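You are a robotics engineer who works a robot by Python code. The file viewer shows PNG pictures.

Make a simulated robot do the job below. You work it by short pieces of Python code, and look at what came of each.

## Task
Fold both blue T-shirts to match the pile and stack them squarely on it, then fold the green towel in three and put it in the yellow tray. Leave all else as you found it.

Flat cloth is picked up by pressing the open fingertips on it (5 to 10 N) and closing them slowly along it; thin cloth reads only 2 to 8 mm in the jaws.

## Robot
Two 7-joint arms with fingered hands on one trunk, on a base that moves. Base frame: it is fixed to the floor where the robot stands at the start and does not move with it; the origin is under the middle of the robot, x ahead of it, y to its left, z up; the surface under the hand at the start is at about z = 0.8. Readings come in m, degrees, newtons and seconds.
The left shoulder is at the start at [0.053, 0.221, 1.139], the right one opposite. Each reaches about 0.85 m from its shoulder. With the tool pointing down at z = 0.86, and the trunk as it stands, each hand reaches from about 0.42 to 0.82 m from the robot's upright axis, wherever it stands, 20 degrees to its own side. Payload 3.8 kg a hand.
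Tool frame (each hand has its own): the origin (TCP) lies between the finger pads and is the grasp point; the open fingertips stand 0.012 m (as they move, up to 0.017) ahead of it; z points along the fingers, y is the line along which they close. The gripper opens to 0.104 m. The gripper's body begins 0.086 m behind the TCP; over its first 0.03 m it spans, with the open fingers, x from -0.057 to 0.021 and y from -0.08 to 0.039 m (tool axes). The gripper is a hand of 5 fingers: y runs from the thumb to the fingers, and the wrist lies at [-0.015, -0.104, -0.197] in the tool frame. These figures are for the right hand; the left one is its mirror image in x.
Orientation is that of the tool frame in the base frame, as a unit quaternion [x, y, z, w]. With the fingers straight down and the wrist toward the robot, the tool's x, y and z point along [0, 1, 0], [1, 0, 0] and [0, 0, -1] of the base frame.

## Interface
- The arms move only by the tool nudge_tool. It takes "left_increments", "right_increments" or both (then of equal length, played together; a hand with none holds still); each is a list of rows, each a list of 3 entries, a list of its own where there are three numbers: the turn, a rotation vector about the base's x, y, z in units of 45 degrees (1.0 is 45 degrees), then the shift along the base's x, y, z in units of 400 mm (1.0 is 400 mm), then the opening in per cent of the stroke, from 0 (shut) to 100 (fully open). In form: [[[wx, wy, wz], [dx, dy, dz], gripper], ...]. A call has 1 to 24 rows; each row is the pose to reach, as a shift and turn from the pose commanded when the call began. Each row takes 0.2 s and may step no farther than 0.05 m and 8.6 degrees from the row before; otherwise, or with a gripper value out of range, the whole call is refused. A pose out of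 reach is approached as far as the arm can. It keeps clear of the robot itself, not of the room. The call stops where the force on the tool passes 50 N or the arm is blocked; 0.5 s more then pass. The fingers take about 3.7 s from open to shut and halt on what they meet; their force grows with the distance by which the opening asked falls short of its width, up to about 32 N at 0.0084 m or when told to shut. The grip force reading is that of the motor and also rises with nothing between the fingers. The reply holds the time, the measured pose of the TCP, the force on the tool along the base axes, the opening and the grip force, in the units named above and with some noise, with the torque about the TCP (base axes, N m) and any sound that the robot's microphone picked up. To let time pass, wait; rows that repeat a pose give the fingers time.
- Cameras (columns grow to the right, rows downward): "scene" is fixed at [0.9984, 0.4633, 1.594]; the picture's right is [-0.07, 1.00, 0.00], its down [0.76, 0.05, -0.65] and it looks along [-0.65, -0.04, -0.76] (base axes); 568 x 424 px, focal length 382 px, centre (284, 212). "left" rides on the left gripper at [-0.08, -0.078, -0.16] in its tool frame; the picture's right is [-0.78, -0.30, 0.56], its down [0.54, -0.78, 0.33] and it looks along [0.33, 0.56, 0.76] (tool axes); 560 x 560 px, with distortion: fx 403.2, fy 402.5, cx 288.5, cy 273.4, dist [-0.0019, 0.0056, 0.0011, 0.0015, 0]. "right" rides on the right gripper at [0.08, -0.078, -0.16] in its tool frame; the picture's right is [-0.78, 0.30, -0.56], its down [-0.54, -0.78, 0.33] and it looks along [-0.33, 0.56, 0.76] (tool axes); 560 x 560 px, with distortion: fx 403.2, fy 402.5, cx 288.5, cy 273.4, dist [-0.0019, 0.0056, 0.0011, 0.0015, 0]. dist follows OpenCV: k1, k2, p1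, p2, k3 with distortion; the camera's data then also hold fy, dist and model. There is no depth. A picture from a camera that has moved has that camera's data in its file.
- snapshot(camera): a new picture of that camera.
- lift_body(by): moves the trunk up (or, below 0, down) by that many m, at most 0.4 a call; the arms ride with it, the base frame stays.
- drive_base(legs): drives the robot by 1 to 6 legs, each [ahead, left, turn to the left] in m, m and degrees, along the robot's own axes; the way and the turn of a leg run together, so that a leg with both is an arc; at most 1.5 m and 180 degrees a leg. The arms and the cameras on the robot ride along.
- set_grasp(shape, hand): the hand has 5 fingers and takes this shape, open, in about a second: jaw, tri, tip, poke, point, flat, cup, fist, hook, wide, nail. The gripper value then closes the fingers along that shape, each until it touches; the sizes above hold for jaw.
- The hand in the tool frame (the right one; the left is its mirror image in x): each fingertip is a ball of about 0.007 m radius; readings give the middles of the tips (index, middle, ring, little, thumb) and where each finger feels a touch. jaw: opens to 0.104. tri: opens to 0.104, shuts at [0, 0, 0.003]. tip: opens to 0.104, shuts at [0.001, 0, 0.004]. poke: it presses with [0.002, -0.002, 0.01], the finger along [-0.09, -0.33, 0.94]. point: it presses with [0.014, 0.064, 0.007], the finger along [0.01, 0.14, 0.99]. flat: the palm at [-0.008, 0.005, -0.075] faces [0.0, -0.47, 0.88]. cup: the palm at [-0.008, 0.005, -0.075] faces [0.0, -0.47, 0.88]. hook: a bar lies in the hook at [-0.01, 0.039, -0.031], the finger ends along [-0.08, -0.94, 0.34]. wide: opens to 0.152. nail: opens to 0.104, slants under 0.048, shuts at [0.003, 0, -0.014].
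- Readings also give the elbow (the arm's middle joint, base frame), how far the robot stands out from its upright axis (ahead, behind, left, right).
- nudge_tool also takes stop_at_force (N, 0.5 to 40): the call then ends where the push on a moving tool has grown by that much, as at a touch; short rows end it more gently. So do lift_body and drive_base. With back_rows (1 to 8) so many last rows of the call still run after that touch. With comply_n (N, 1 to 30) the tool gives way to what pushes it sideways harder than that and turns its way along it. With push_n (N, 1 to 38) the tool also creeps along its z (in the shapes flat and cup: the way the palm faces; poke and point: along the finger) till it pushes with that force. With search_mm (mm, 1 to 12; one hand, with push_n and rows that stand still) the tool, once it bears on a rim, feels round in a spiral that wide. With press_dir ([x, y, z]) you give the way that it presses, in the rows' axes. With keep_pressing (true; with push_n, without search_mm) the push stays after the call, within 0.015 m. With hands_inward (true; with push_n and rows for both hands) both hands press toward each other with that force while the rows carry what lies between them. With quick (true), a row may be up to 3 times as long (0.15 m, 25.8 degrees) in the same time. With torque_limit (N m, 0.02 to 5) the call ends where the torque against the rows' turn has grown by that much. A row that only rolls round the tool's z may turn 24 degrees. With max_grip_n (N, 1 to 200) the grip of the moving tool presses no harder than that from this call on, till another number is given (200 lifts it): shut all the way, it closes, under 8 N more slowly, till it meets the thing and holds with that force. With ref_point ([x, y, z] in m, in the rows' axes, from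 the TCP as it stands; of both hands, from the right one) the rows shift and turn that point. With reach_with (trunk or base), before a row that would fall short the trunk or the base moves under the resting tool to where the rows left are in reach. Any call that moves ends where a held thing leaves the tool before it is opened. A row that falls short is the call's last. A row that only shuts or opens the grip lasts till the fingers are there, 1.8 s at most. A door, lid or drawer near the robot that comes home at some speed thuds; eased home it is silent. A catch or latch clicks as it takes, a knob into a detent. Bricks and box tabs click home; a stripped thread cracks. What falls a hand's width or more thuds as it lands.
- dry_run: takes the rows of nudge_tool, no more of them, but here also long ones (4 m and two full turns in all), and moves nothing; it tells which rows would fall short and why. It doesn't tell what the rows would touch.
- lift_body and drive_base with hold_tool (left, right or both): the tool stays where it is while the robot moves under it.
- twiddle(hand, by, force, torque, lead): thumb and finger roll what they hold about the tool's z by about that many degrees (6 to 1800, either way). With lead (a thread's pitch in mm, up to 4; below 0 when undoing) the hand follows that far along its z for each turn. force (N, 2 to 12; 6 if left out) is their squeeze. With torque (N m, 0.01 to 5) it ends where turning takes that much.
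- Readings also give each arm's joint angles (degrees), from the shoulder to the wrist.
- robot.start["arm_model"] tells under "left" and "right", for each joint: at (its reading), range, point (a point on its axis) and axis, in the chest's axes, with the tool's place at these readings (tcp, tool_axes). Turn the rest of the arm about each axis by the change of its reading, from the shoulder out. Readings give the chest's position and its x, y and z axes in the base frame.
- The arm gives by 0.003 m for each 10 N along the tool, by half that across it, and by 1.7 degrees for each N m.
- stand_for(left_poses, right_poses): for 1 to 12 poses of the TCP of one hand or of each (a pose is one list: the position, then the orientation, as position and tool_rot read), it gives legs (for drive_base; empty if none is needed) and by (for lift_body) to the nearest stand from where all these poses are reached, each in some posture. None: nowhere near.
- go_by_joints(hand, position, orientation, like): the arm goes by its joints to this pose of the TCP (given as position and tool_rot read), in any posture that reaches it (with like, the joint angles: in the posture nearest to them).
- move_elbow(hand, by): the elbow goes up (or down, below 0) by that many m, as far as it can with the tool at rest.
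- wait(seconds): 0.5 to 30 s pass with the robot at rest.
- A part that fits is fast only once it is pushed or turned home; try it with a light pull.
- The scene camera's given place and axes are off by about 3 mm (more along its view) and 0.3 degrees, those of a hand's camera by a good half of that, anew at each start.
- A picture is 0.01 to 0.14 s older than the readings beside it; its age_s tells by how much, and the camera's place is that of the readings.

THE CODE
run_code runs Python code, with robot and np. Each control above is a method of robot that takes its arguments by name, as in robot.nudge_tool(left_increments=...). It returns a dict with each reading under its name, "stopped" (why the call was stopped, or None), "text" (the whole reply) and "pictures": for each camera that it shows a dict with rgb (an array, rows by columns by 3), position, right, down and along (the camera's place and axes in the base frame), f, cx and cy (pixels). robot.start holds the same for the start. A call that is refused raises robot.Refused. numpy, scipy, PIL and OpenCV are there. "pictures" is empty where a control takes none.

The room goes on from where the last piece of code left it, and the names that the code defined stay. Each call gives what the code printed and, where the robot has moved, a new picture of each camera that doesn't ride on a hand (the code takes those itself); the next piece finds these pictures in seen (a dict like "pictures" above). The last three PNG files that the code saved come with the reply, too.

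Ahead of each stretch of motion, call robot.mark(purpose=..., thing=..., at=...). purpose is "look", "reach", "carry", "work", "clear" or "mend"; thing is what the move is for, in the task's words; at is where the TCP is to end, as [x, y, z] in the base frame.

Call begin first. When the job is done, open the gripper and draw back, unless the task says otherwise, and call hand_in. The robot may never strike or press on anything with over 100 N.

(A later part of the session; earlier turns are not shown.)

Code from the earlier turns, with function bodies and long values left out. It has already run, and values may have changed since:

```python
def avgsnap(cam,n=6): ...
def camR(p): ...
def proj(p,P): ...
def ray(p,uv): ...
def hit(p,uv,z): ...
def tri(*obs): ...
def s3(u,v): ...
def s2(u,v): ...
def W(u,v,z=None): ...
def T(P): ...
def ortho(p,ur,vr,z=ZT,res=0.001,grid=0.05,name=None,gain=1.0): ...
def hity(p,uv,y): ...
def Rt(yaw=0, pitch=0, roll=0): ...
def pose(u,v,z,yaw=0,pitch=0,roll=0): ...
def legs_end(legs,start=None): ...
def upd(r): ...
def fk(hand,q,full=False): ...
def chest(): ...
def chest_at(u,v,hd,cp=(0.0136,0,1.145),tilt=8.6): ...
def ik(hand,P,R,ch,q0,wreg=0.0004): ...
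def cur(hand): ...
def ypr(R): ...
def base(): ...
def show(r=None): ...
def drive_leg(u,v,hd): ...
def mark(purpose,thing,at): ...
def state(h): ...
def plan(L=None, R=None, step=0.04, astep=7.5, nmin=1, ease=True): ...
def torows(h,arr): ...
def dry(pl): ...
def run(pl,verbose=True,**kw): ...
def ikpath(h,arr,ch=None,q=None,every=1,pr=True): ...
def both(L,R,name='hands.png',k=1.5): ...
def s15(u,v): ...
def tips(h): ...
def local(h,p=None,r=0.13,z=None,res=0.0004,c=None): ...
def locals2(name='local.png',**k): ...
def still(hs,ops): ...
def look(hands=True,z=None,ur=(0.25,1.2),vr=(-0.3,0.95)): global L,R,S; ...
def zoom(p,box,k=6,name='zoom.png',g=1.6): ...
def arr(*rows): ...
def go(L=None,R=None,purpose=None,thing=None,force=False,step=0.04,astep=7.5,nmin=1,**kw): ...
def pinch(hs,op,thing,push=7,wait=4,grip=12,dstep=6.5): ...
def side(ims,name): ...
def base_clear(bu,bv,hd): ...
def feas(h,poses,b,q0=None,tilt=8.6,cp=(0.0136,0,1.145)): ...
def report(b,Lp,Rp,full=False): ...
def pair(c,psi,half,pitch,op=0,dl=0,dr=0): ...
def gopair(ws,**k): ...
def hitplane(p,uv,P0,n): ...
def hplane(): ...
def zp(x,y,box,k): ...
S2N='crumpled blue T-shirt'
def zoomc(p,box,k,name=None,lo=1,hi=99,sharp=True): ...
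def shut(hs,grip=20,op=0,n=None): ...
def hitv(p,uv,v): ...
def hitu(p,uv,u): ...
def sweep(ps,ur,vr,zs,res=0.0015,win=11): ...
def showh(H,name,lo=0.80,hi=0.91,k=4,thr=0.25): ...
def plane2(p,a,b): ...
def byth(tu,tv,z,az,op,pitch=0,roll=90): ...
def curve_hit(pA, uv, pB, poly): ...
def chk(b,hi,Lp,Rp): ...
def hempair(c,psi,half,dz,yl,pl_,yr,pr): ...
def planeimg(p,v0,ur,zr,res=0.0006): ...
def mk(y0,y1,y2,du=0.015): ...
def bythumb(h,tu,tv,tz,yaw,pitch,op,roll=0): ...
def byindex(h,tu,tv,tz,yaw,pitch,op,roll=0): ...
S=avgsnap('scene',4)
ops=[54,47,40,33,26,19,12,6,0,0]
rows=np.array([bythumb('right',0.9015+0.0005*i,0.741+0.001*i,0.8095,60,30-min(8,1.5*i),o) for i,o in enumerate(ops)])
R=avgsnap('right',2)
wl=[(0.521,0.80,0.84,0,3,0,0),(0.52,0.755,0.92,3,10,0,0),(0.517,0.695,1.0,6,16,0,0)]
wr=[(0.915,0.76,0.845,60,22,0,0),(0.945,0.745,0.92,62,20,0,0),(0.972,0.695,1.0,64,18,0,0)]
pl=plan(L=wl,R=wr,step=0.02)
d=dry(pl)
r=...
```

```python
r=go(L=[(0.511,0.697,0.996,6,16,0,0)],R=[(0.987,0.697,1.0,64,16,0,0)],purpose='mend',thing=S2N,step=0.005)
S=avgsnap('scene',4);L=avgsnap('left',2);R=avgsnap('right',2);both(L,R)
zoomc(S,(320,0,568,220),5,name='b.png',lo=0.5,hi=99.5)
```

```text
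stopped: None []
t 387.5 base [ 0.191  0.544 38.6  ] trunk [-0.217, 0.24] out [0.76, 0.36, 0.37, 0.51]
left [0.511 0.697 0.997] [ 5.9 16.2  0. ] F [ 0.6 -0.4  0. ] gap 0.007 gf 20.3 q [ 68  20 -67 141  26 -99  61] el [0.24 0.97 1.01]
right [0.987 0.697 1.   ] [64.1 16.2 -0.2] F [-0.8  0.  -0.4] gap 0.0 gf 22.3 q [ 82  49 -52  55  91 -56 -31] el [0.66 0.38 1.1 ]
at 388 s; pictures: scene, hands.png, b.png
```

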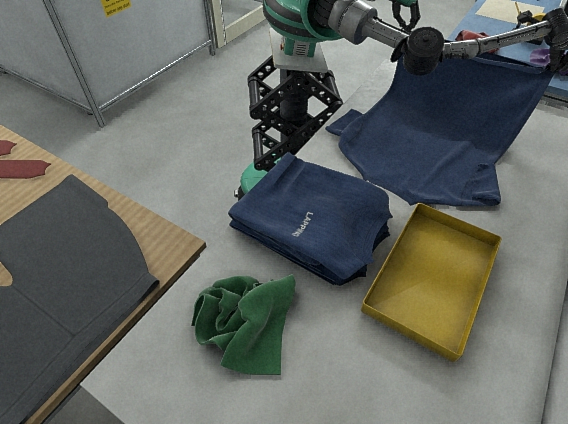

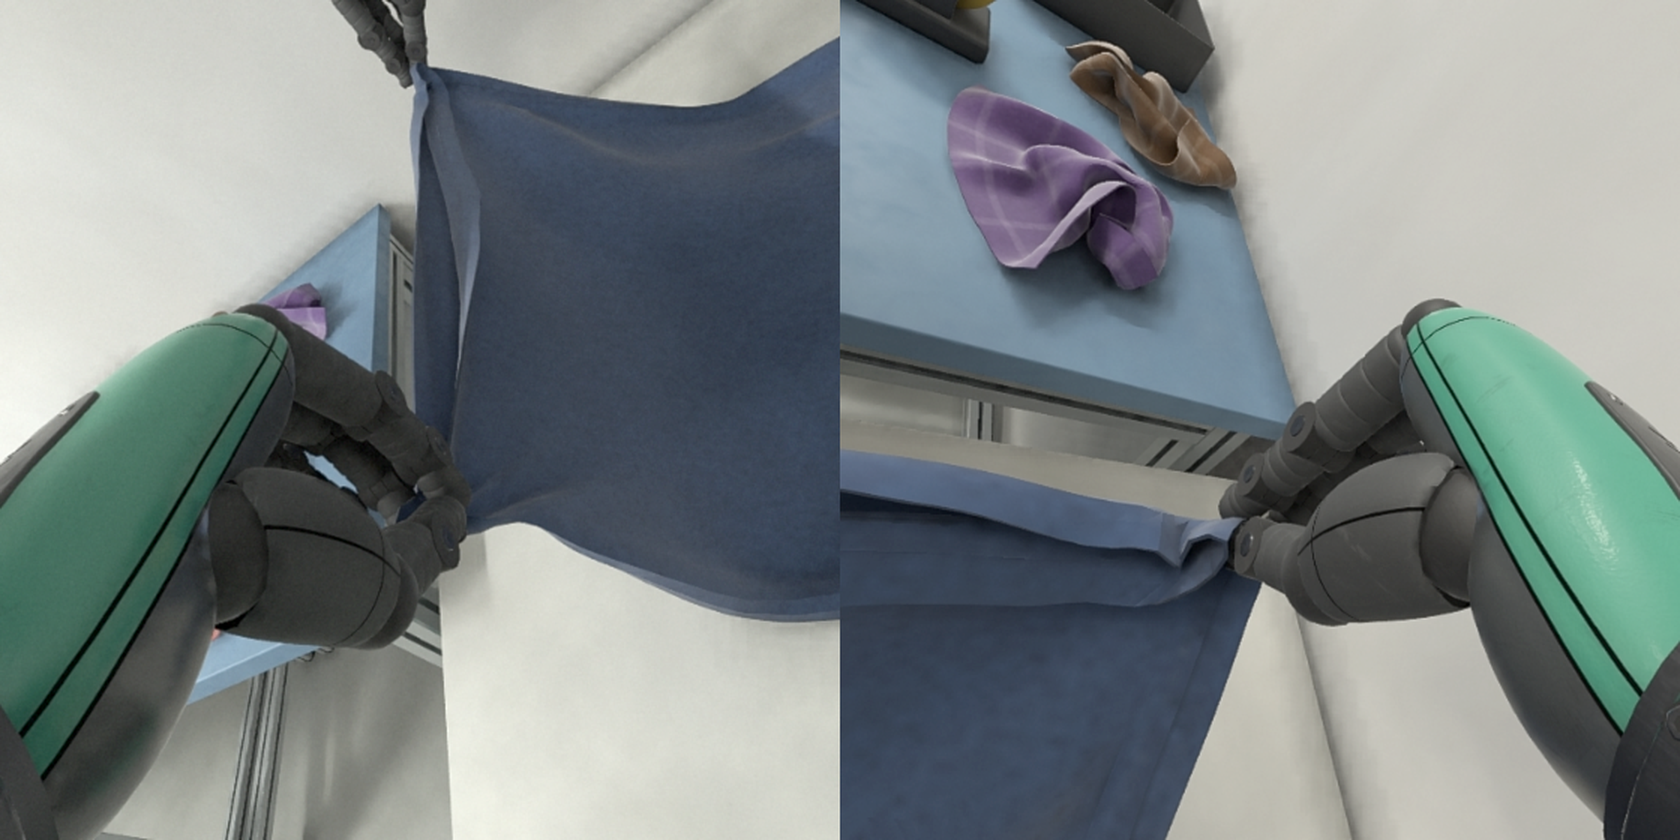

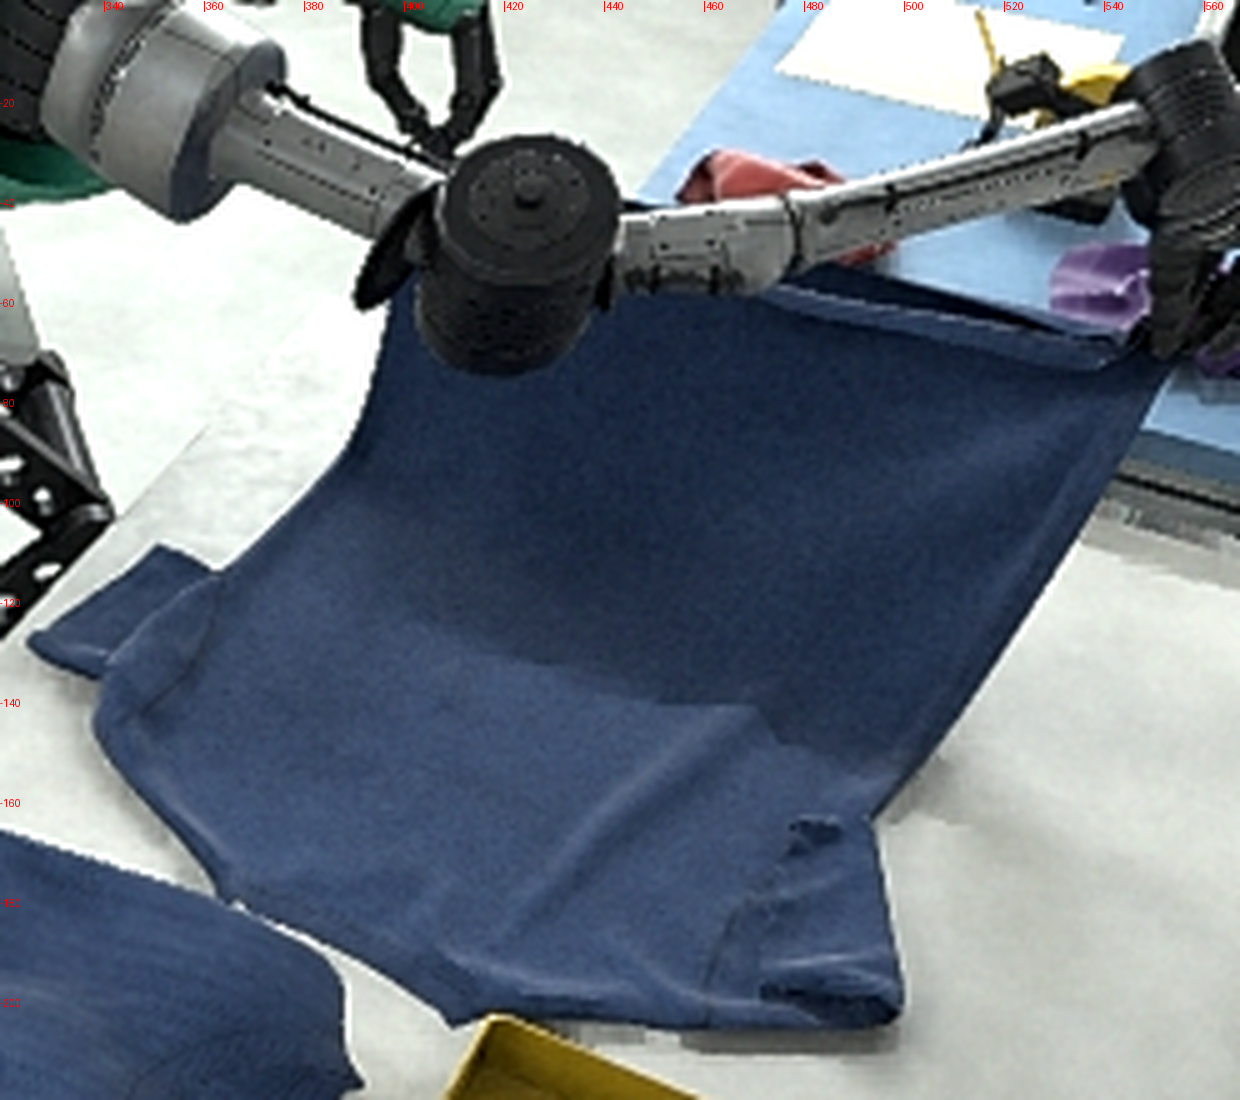

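```python
wl=[(0.505,0.755,0.915,4,10,0,0),(0.499,0.793,0.845,1,3,0,0),(0.498,0.803,0.822,0,0,0,0)]
wr=[(0.982,0.755,0.917,62,18,0,0),(0.977,0.795,0.848,58,21,0,0),(0.976,0.806,0.824,56,22,0,0)]
r=go(L=wl,R=wr,purpose='mend',thing=S2N,step=0.02)
look(ur=(0.3,1.2),vr=(0.0,0.95))
zoomc(S,(320,20,568,220),5,name='b.png',lo=0.5,hi=99.5)
```

```text
stopped: None []
t 390.7 base [ 0.191  0.544 38.6  ] trunk [-0.217, 0.24] out [0.81, 0.36, 0.46, 0.42]
left [0.498 0.802 0.822] [-0.1  0.3  0.1] F [ 0.1 -0.4  0.6] gap 0.0057 gf 20.3 q [ 56  44 -72 128  35 -69  42] el [0.12 1.   0.99]
right [0.976 0.805 0.824] [55.9 22.1  0. ] F [-0.7 -0.4  0. ] gap 0.0 gf 21.8 q [ 70  31 -56  41  86 -26 -30] el [0.64 0.45 1.02]
at 391 s; pictures: scene, map.png, hands.png, b.png
```

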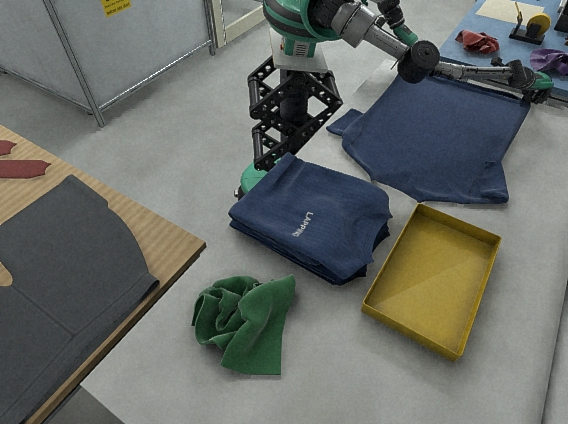

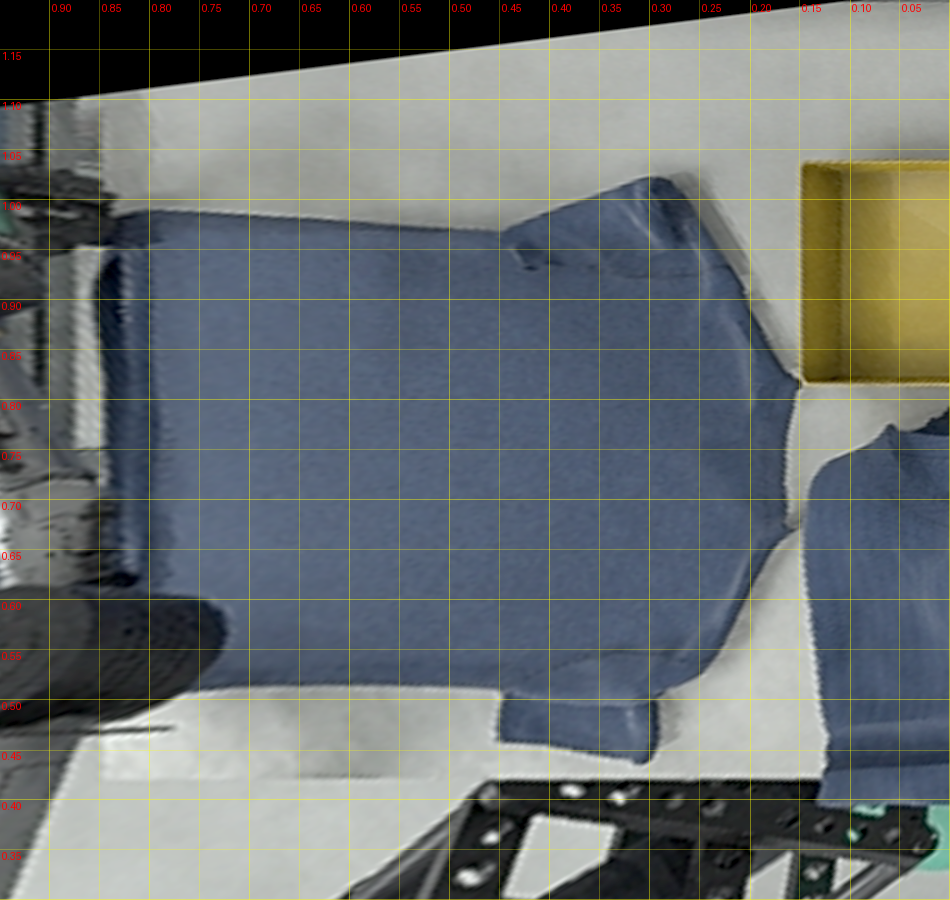

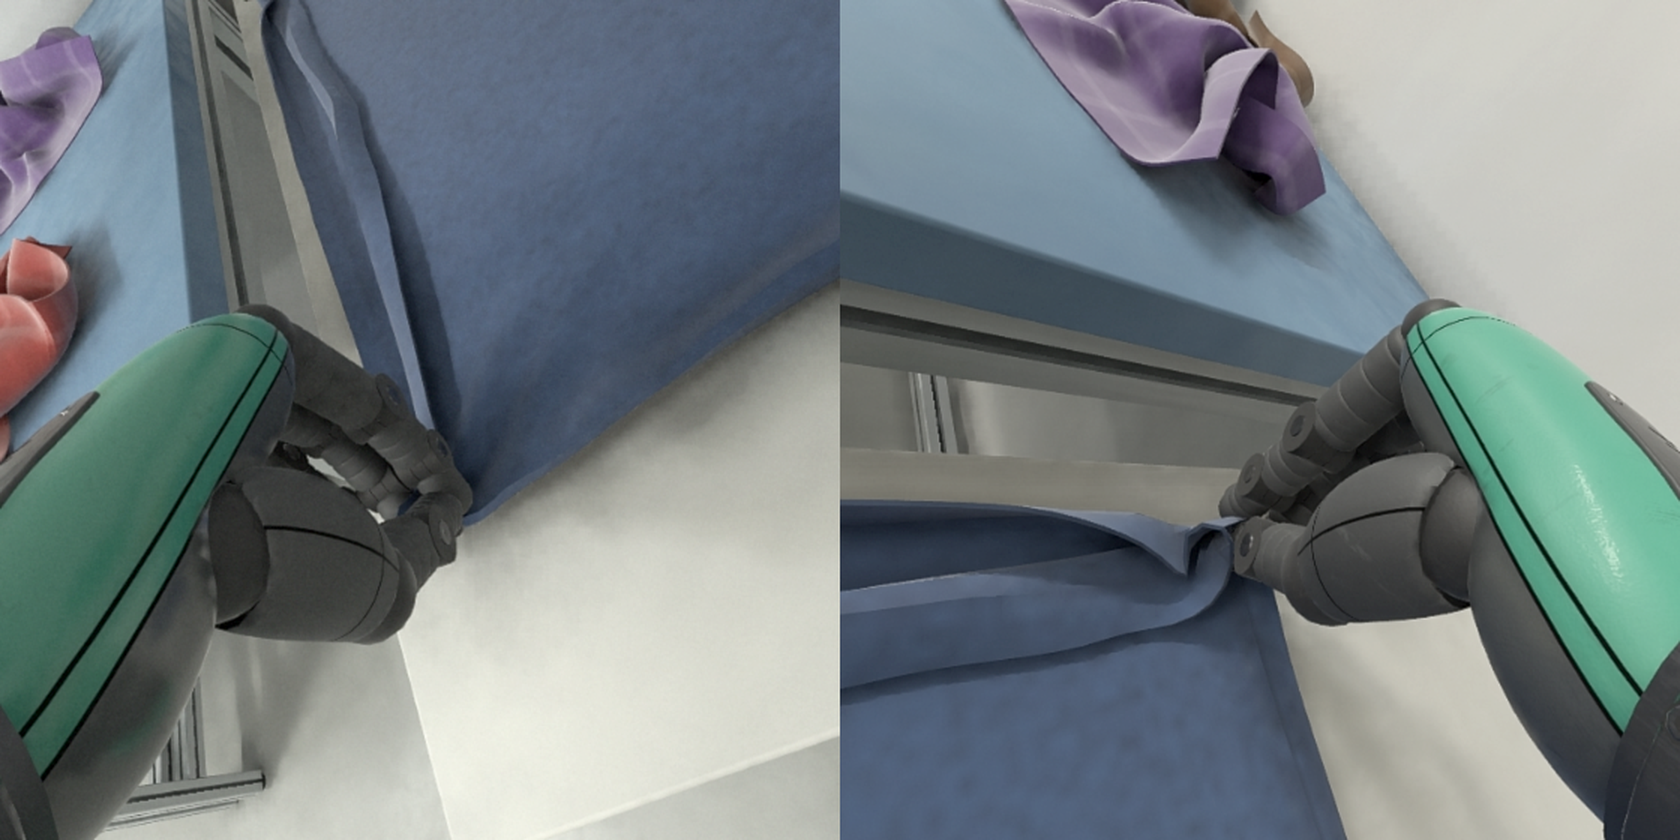

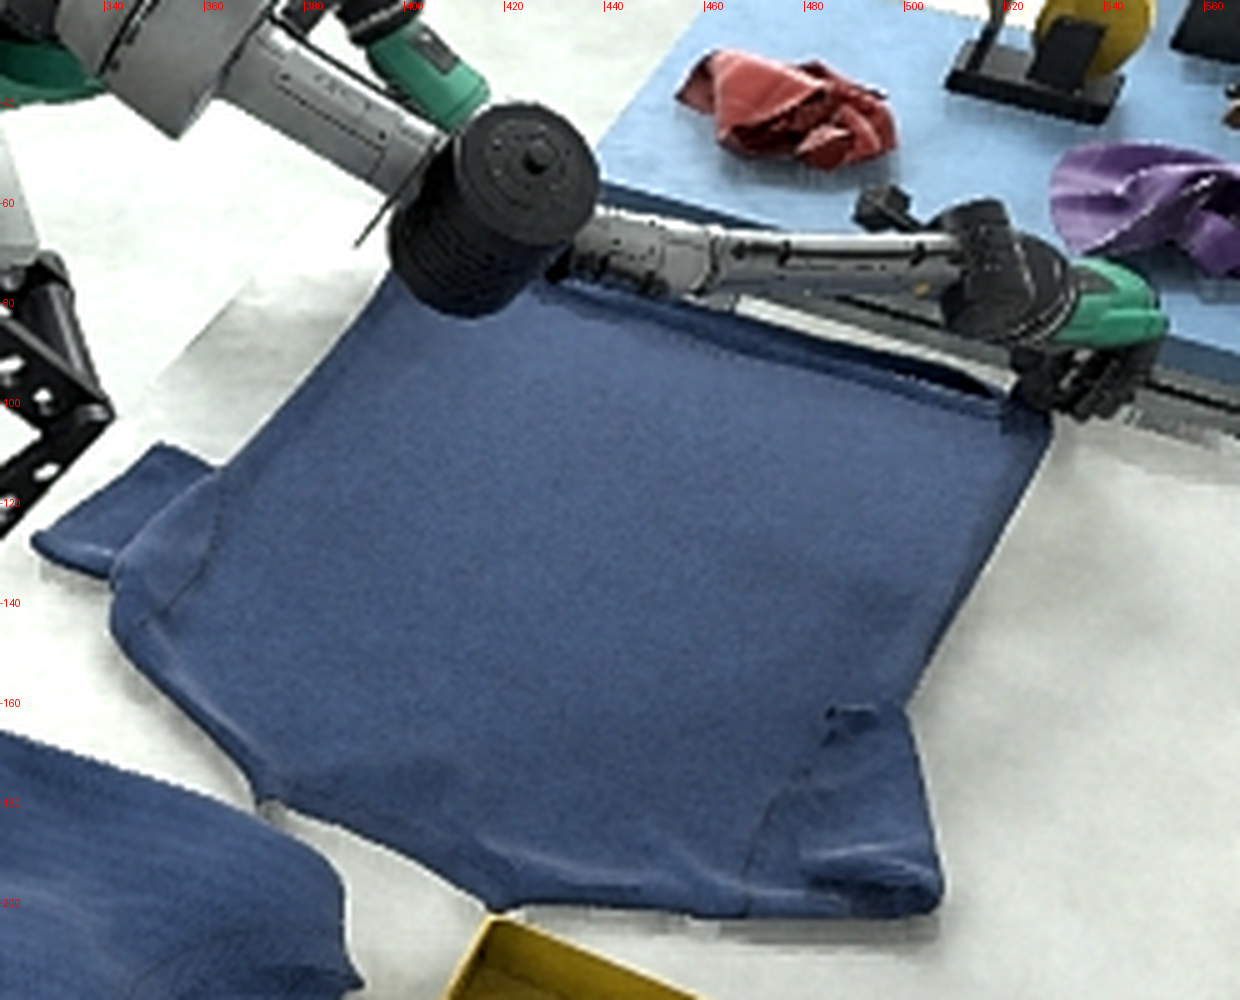

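```python
rows=np.array([(0.976,0.806,0.822,56,22,0,7),(0.977,0.809,0.821,56,22,0,14),(0.980,0.816,0.821,56,22,0,20),(0.984,0.824,0.824,55,24,0,24),(0.988,0.832,0.838,54,26,0,26)])
print(dry({'right':rows}))
mark('clear',S2N,rows[-1][:3]);r=run({'right':rows},verbose=False)
r=go(R=[(0.975,0.815,0.885,53,24,0,30),(0.87,0.72,0.925,46,12,0,36),(0.76,0.63,0.92,39,0,0,40)],purpose='reach',thing=S2N,step=0.04)
mark('reach',S2N,(0.50,0.33,0.92))
r=upd(robot.drive_base(legs=[drive_leg(0.04,0.56,0)],hold_tool='left'));show(r)
look(ur=(0.3,1.2),vr=(0.0,0.95))
```

```text
[('every row is in reach', '')]
stopped: None []
t 395.4 base [ 0.191  0.544 38.6  ] trunk [-0.217, 0.24] out [0.56, 0.36, 0.46, 0.57]
left [0.498 0.802 0.822] [-0.1  0.3  0.1] F [-0.  -0.1  0.5] gap 0.0018 gf 20.1 q [ 56  44 -72 128  35 -69  42] el [0.12 1.   0.99]
right [0.761 0.63  0.92 ] [38.9  0.4 -0.4] F [0.2 0.3 0. ] gap 0.0407 gf 0.1 q [ 67  79 -60 124  58 -66  48] el [0.61 0.23 1.11]
stopped: None []
t 401.6 base [ 0.043  0.563 -0.1  ] trunk [-0.217, 0.239] out [0.56, 0.38, 0.57, 0.57]
left [0.498 0.805 0.822] [-0.1 -0.   0. ] F [-0.3 -0.1  0. ] gap 0.0018 gf 20.6 q [ 49  75 -61 129  36 -62  62] el [0.17 1.06 1.07]
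right [0.539 0.276 0.92 ] [ 0.5  0.2 -0.4] F [-0.   0.1  0.1] gap 0.0407 gf 0.1 q [ 67  79 -60 123  58 -66  48] el [0.17 0.06 1.11]
at 402 s; pictures: scene, map.png, hands.png
```

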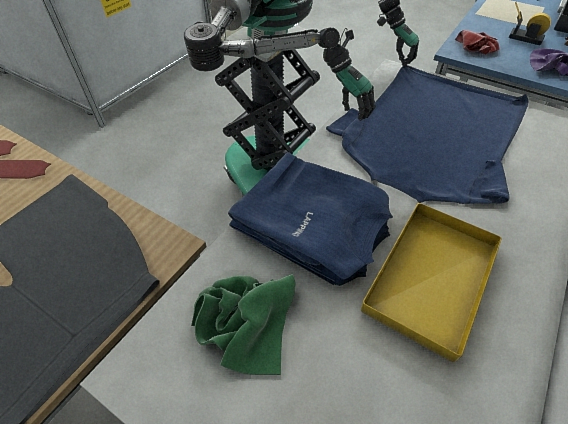

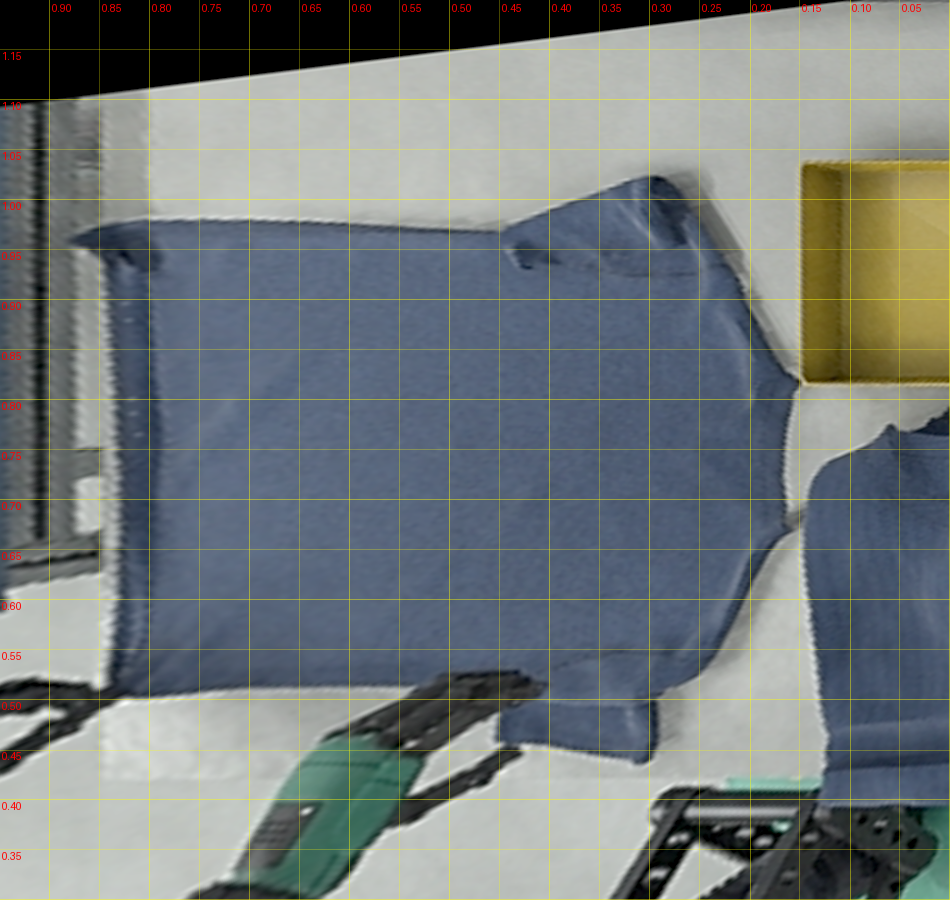

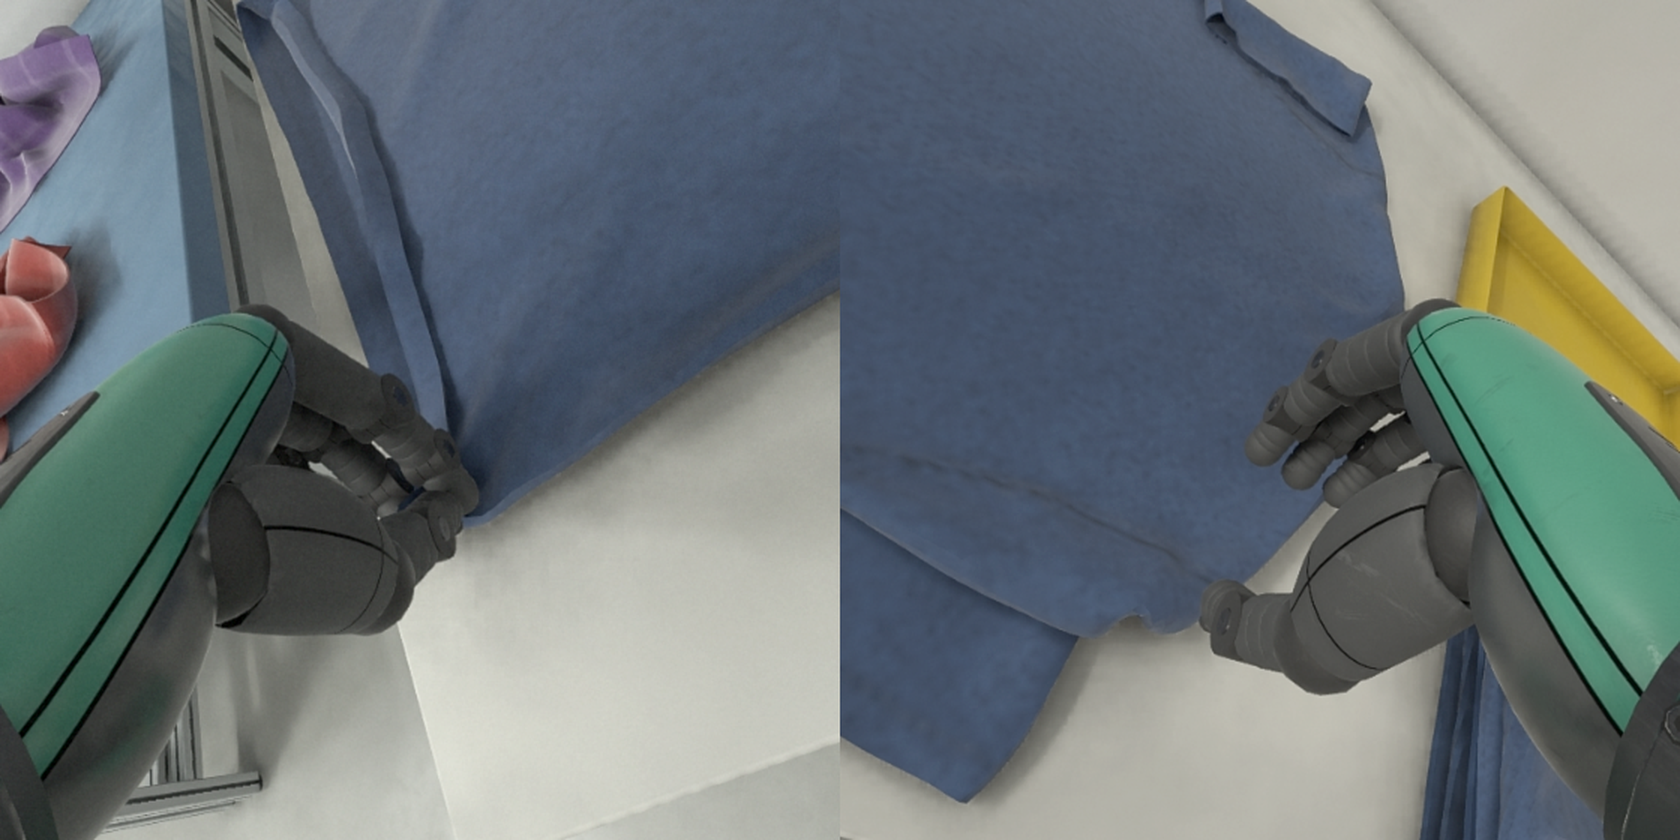

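```python
a=ortho(R,(0.40,0.70),(0.1,0.5),z=0.804,res=0.0005,gain=1.7);b=ortho(S,(0.40,0.70),(0.1,0.5),z=0.804,res=0.0005,gain=2.0);side([a,b],'a.png')
ortho(R,(0.6,1.1),(0.05,0.6),z=0.806,res=0.0006,gain=1.7,name='b.png');
```

```text
at 402 s; pictures: a.png, b.png
```

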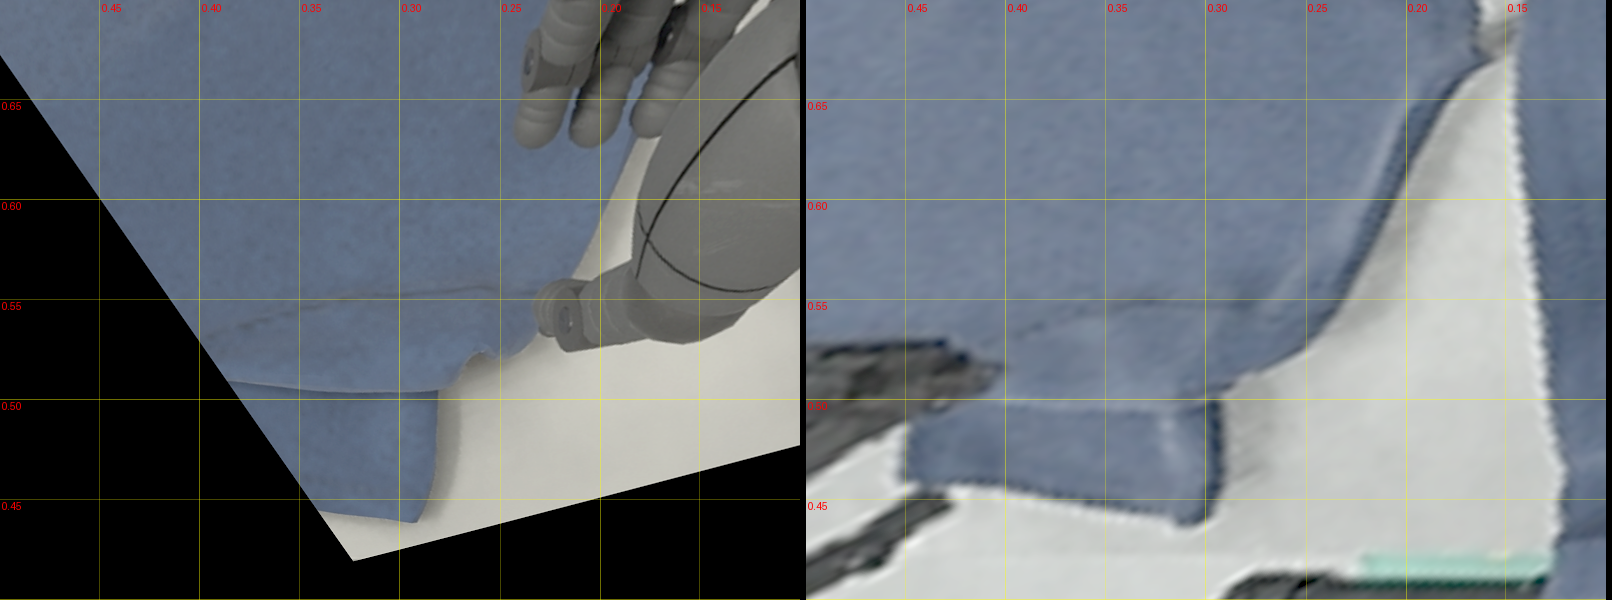

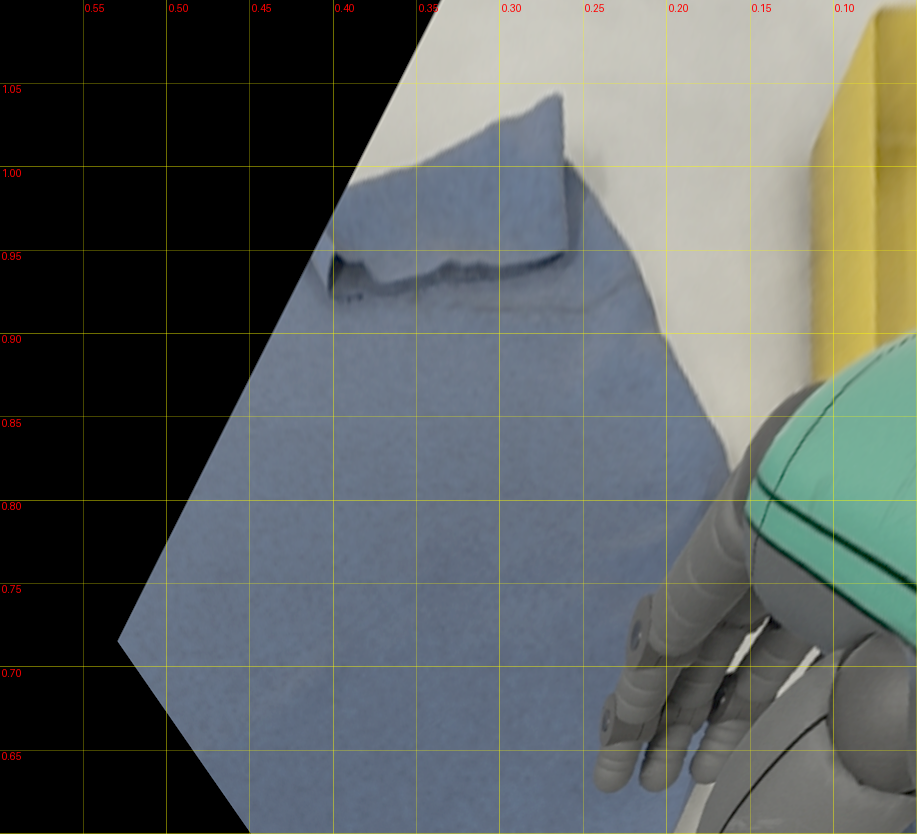

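```python
r=go(R=[(0.49,0.335,0.875,-5,0,0,38),(0.469,0.362,0.83,-7,0,0,38),(0.468,0.362,0.813,-7,0,0,38)],purpose='reach',thing=S2N,step=0.03)
print(tips('right').round(3))
r=pinch(['right'],38,S2N,push=7,wait=4,grip=20)
R=avgsnap('right',2);zoom(R,(60,160,380,520),k=3,name='r.png',g=1.8);
```

```text
stopped: None []
t 403.8 base [ 0.043  0.563 -0.1  ] trunk [-0.217, 0.239] out [0.51, 0.38, 0.57, 0.55]
left [0.498 0.805 0.822] [-0.1 -0.   0. ] F [-0.2 -0.1  0.1] gap 0.0018 gf 19.8 q [ 49  75 -61 129  36 -62  62] el [0.17 1.06 1.07]
right [0.468 0.362 0.813] [-7.1 -0.1  0.3] F [-0.1 -0.   0.1] gap 0.0407 gf 0.1 q [ 53  70 -70 135  28 -74  78] el [0.19 0.08 1.06]
[[0.495 0.364 0.809]
 [0.493 0.347 0.808]
 [0.493 0.33  0.811]
 [0.492 0.315 0.825]
 [0.44  0.365 0.809]]
stopped: None [('left_mean force', [0.02, -0.14, 0.07]), ('right_mean force', [0.59, 0.41, 6.0])]
t 407.1 base [ 0.043  0.563 -0.1  ] trunk [-0.217, 0.239] out [0.51, 0.38, 0.57, 0.55]
left [0.497 0.806 0.822] [-0.1 -0.   0. ] F [0.  0.  0.1] gap 0.0018 gf 20.2 q [ 49  75 -61 129  36 -62  62] el [0.17 1.06 1.07]
right [0.469 0.362 0.809] [-7.   0.4 -0. ] F [ 0.4 -0.1  8.1] gap 0.0088 gf 19.7 q [ 53  69 -70 134  26 -74  78] el [0.19 0.08 1.05]
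at 407 s; pictures: scene, r.png
```

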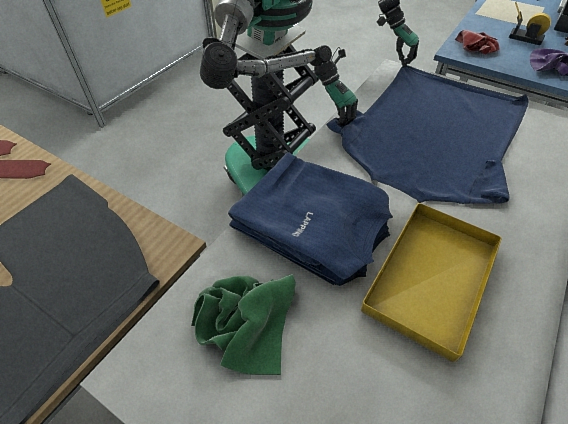

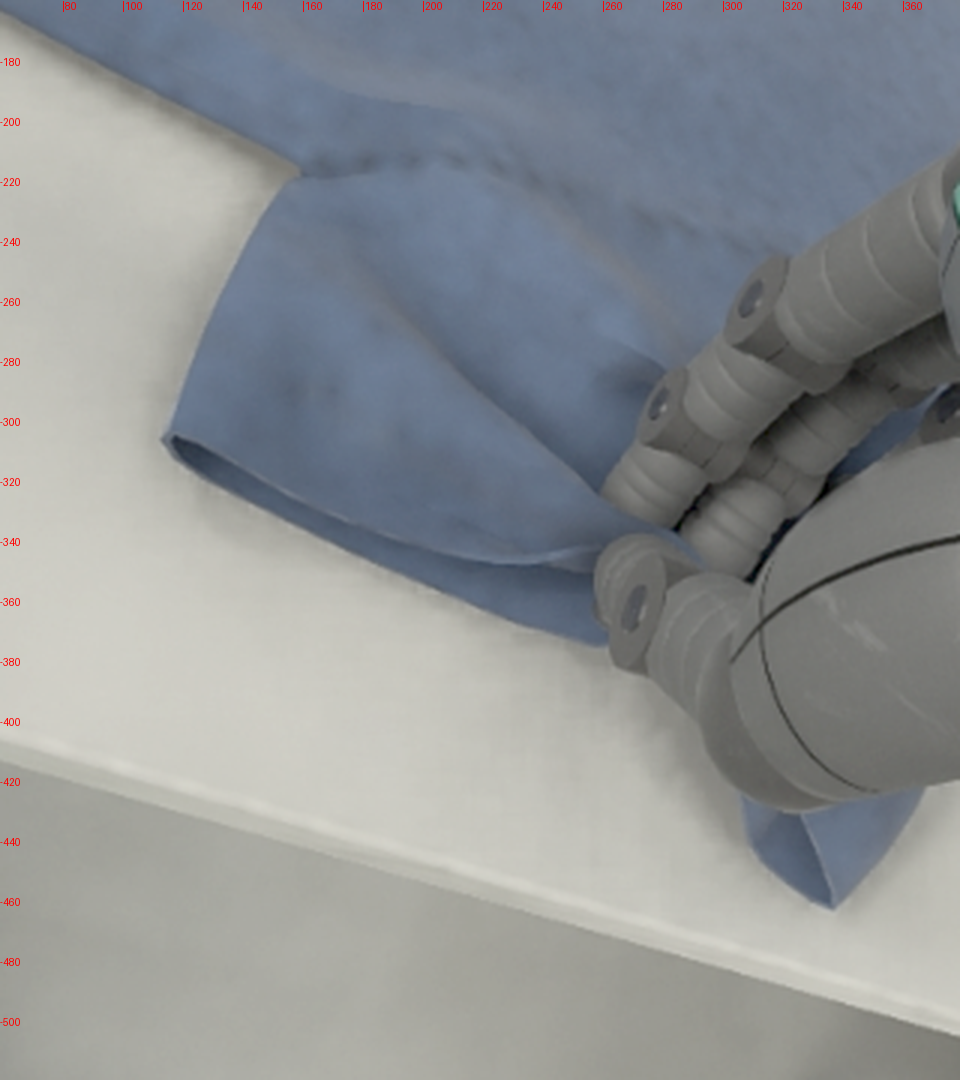

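```python
uf=0.599
def arc(uf,rad,v,th,sgn=1,k=0.8,z0=0.815,yaw=0,pitch=0):
    t=np.radians(th);return (uf-sgn*rad*np.cos(t),v,z0+k*rad*np.sin(t),yaw,pitch,0,0)
wl=[arc(uf,0.100,0.805,20,k=0.95),arc(uf,0.098,0.805,55,k=0.9),arc(uf,0.097,0.805,90,k=0.85,pitch=-5)]
wr=[arc(uf,0.143,0.360,14,k=0.95,yaw=-7),arc(uf,0.138,0.360,52,k=0.9,yaw=-4),arc(uf,0.135,0.360,90,k=0.85,yaw=0,pitch=-5)]
r=go(L=wl,R=wr,purpose='work',thing=S2N,step=0.02)
look(ur=(0.3,1.2),vr=(0.0,0.95))
zoomc(S,(320,20,568,220),5,name='b.png',lo=0.5,hi=99.5)
```

```text
stopped: None []
t 410.0 base [ 0.043  0.563 -0.1  ] trunk [-0.217, 0.239] out [0.61, 0.38, 0.53, 0.52]
left [0.6   0.804 0.897] [-0.2 -4.8 -0.2] F [-0.4 -0.2  0.2] gap 0.0015 gf 19.8 q [ 65  57 -55 106  53 -76  43] el [0.25 1.02 1.05]
right [0.598 0.36  0.926] [-0.2 -5.5  0.1] F [-0.1  0.2  0. ] gap 0.0002 gf 20.1 q [ 72  54 -60 107  54 -81  48] el [0.28 0.12 1.07]
at 411 s; pictures: scene, map.png, hands.png, b.png
```

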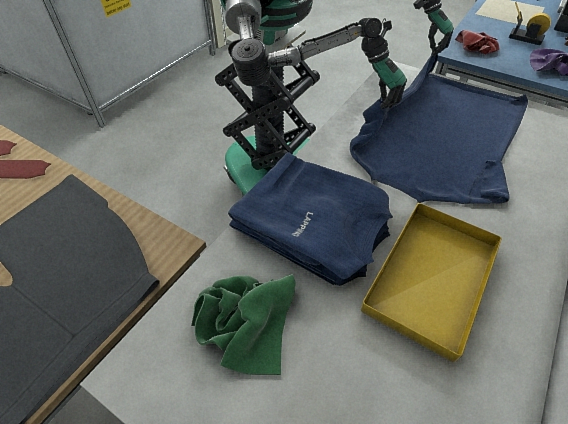

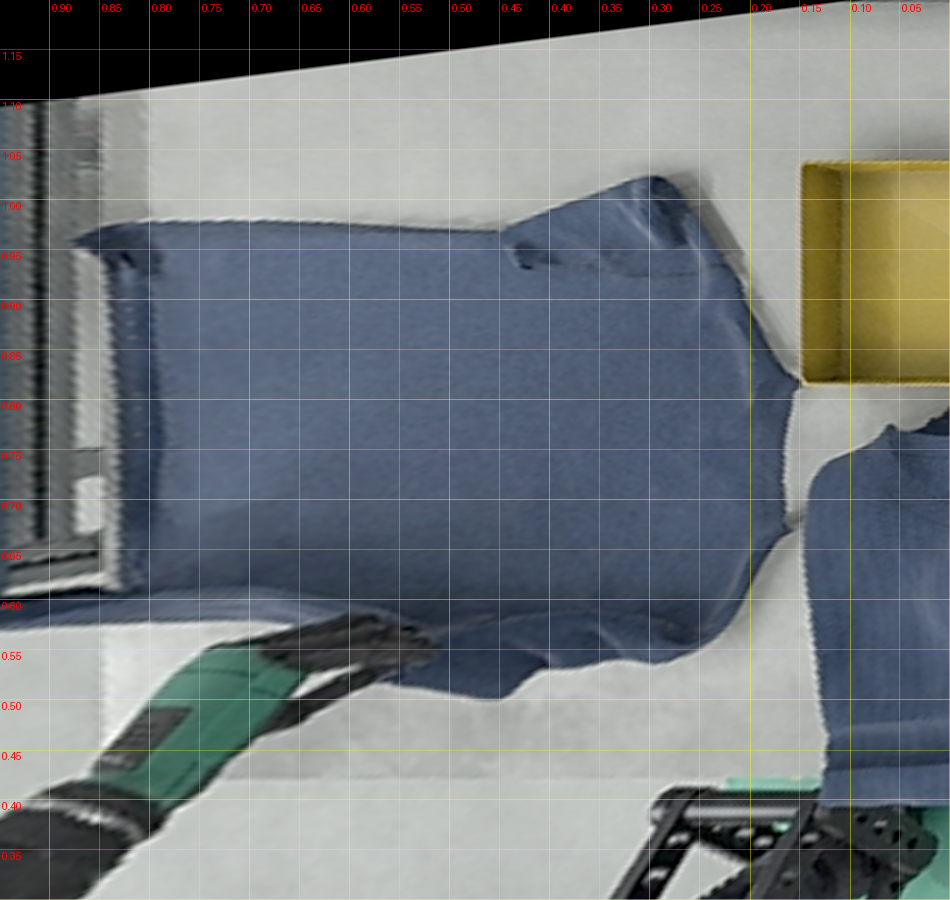

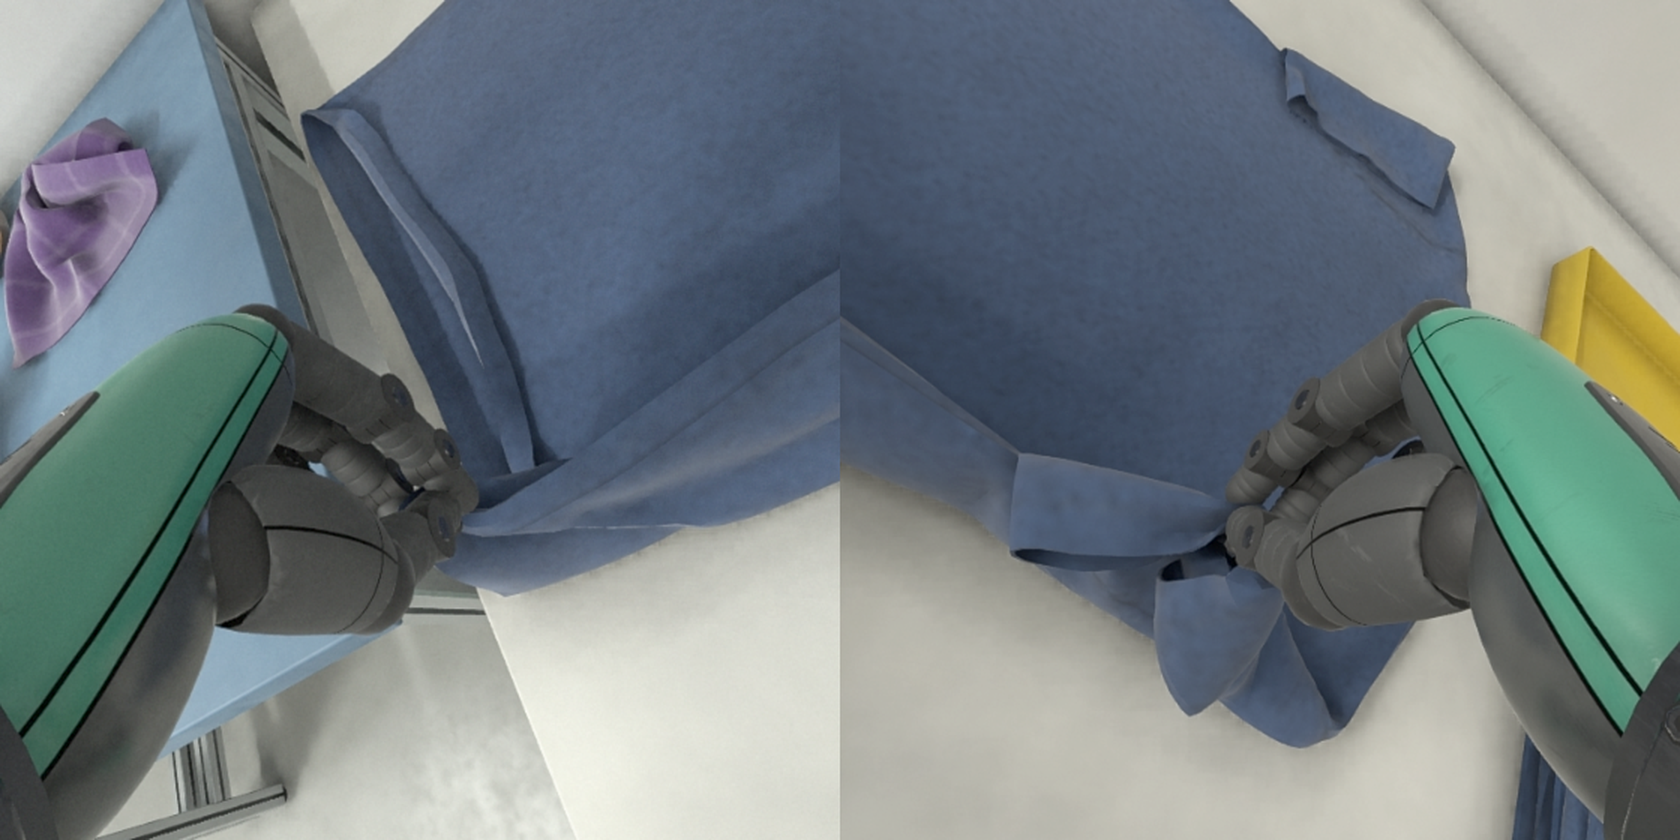

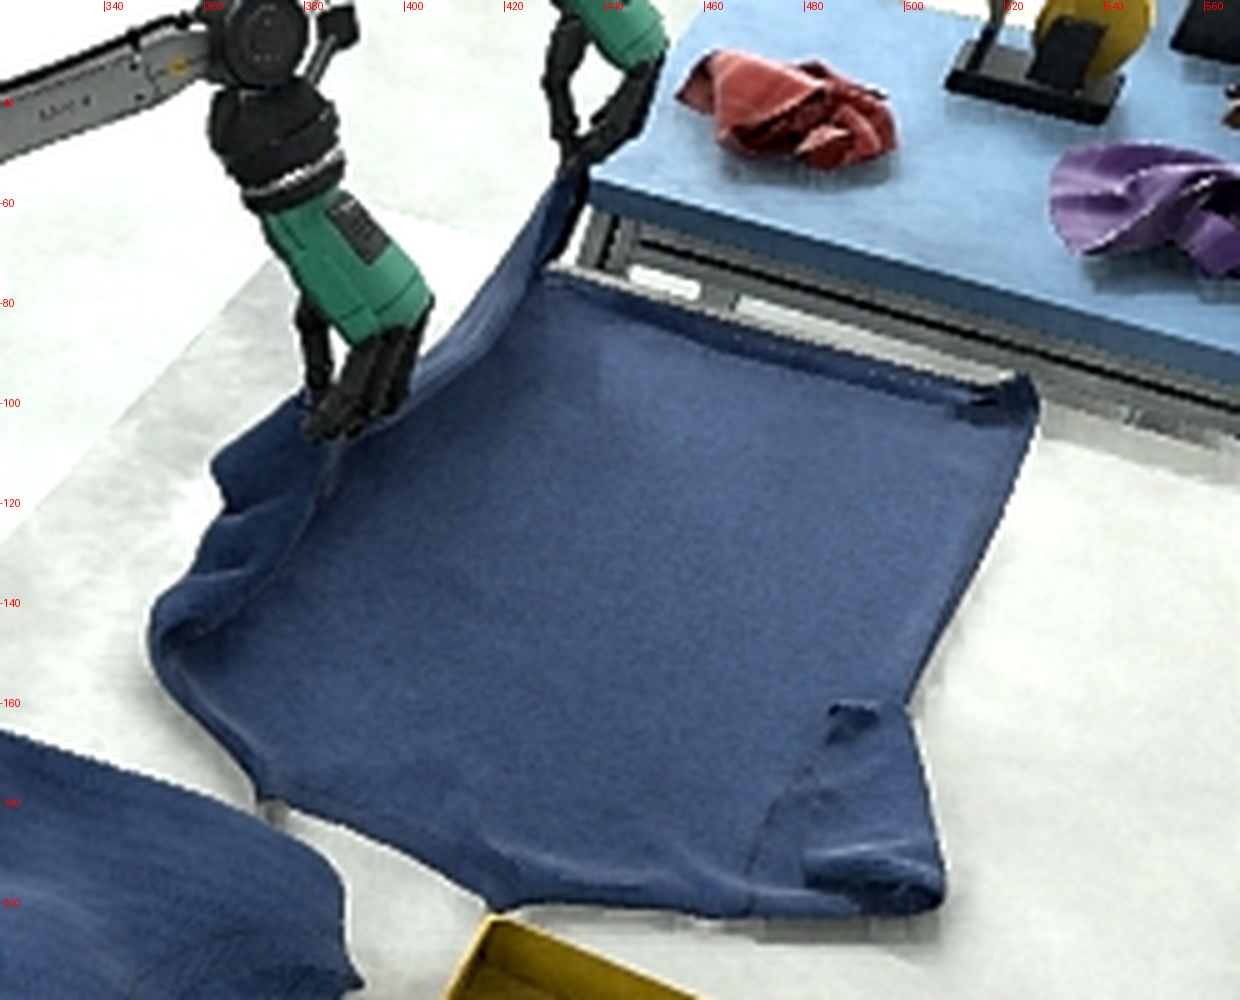

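```python
wl=[arc(uf,0.096,0.805,125,k=0.8,pitch=-8),arc(uf,0.094,0.805,160,k=0.75,pitch=-12),(0.692,0.805,0.829,0,-14,0,0)]
wr=[arc(uf,0.137,0.358,125,k=0.8,yaw=2,pitch=-8),arc(uf,0.14,0.357,160,k=0.7,yaw=4,pitch=-12),(0.742,0.357,0.833,5,-14,0,0)]
r=go(L=wl,R=wr,purpose='work',thing=S2N,step=0.02)
look(ur=(0.3,1.2),vr=(0.0,0.95))
zoomc(S,(320,20,568,220),5,name='b.png',lo=0.5,hi=99.5)
```

```text
stopped: None []
t 413.5 base [ 0.043  0.563 -0.1  ] trunk [-0.217, 0.239] out [0.76, 0.38, 0.44, 0.37]
left [0.692 0.805 0.829] [  0.2 -13.9   0. ] F [-0.3  0.2  0.3] gap 0.0018 gf 20.0 q [ 71  35 -58  67  54 -73  26] el [0.33 0.93 1.04]
right [0.742 0.357 0.833] [  5.4 -13.9   0.1] F [-0.3  0.4 -0.1] gap 0.0 gf 20.1 q [ 80  20 -62  42  58 -68  13] el [0.37 0.27 1.06]
at 414 s; pictures: scene, map.png, hands.png, b.png
```

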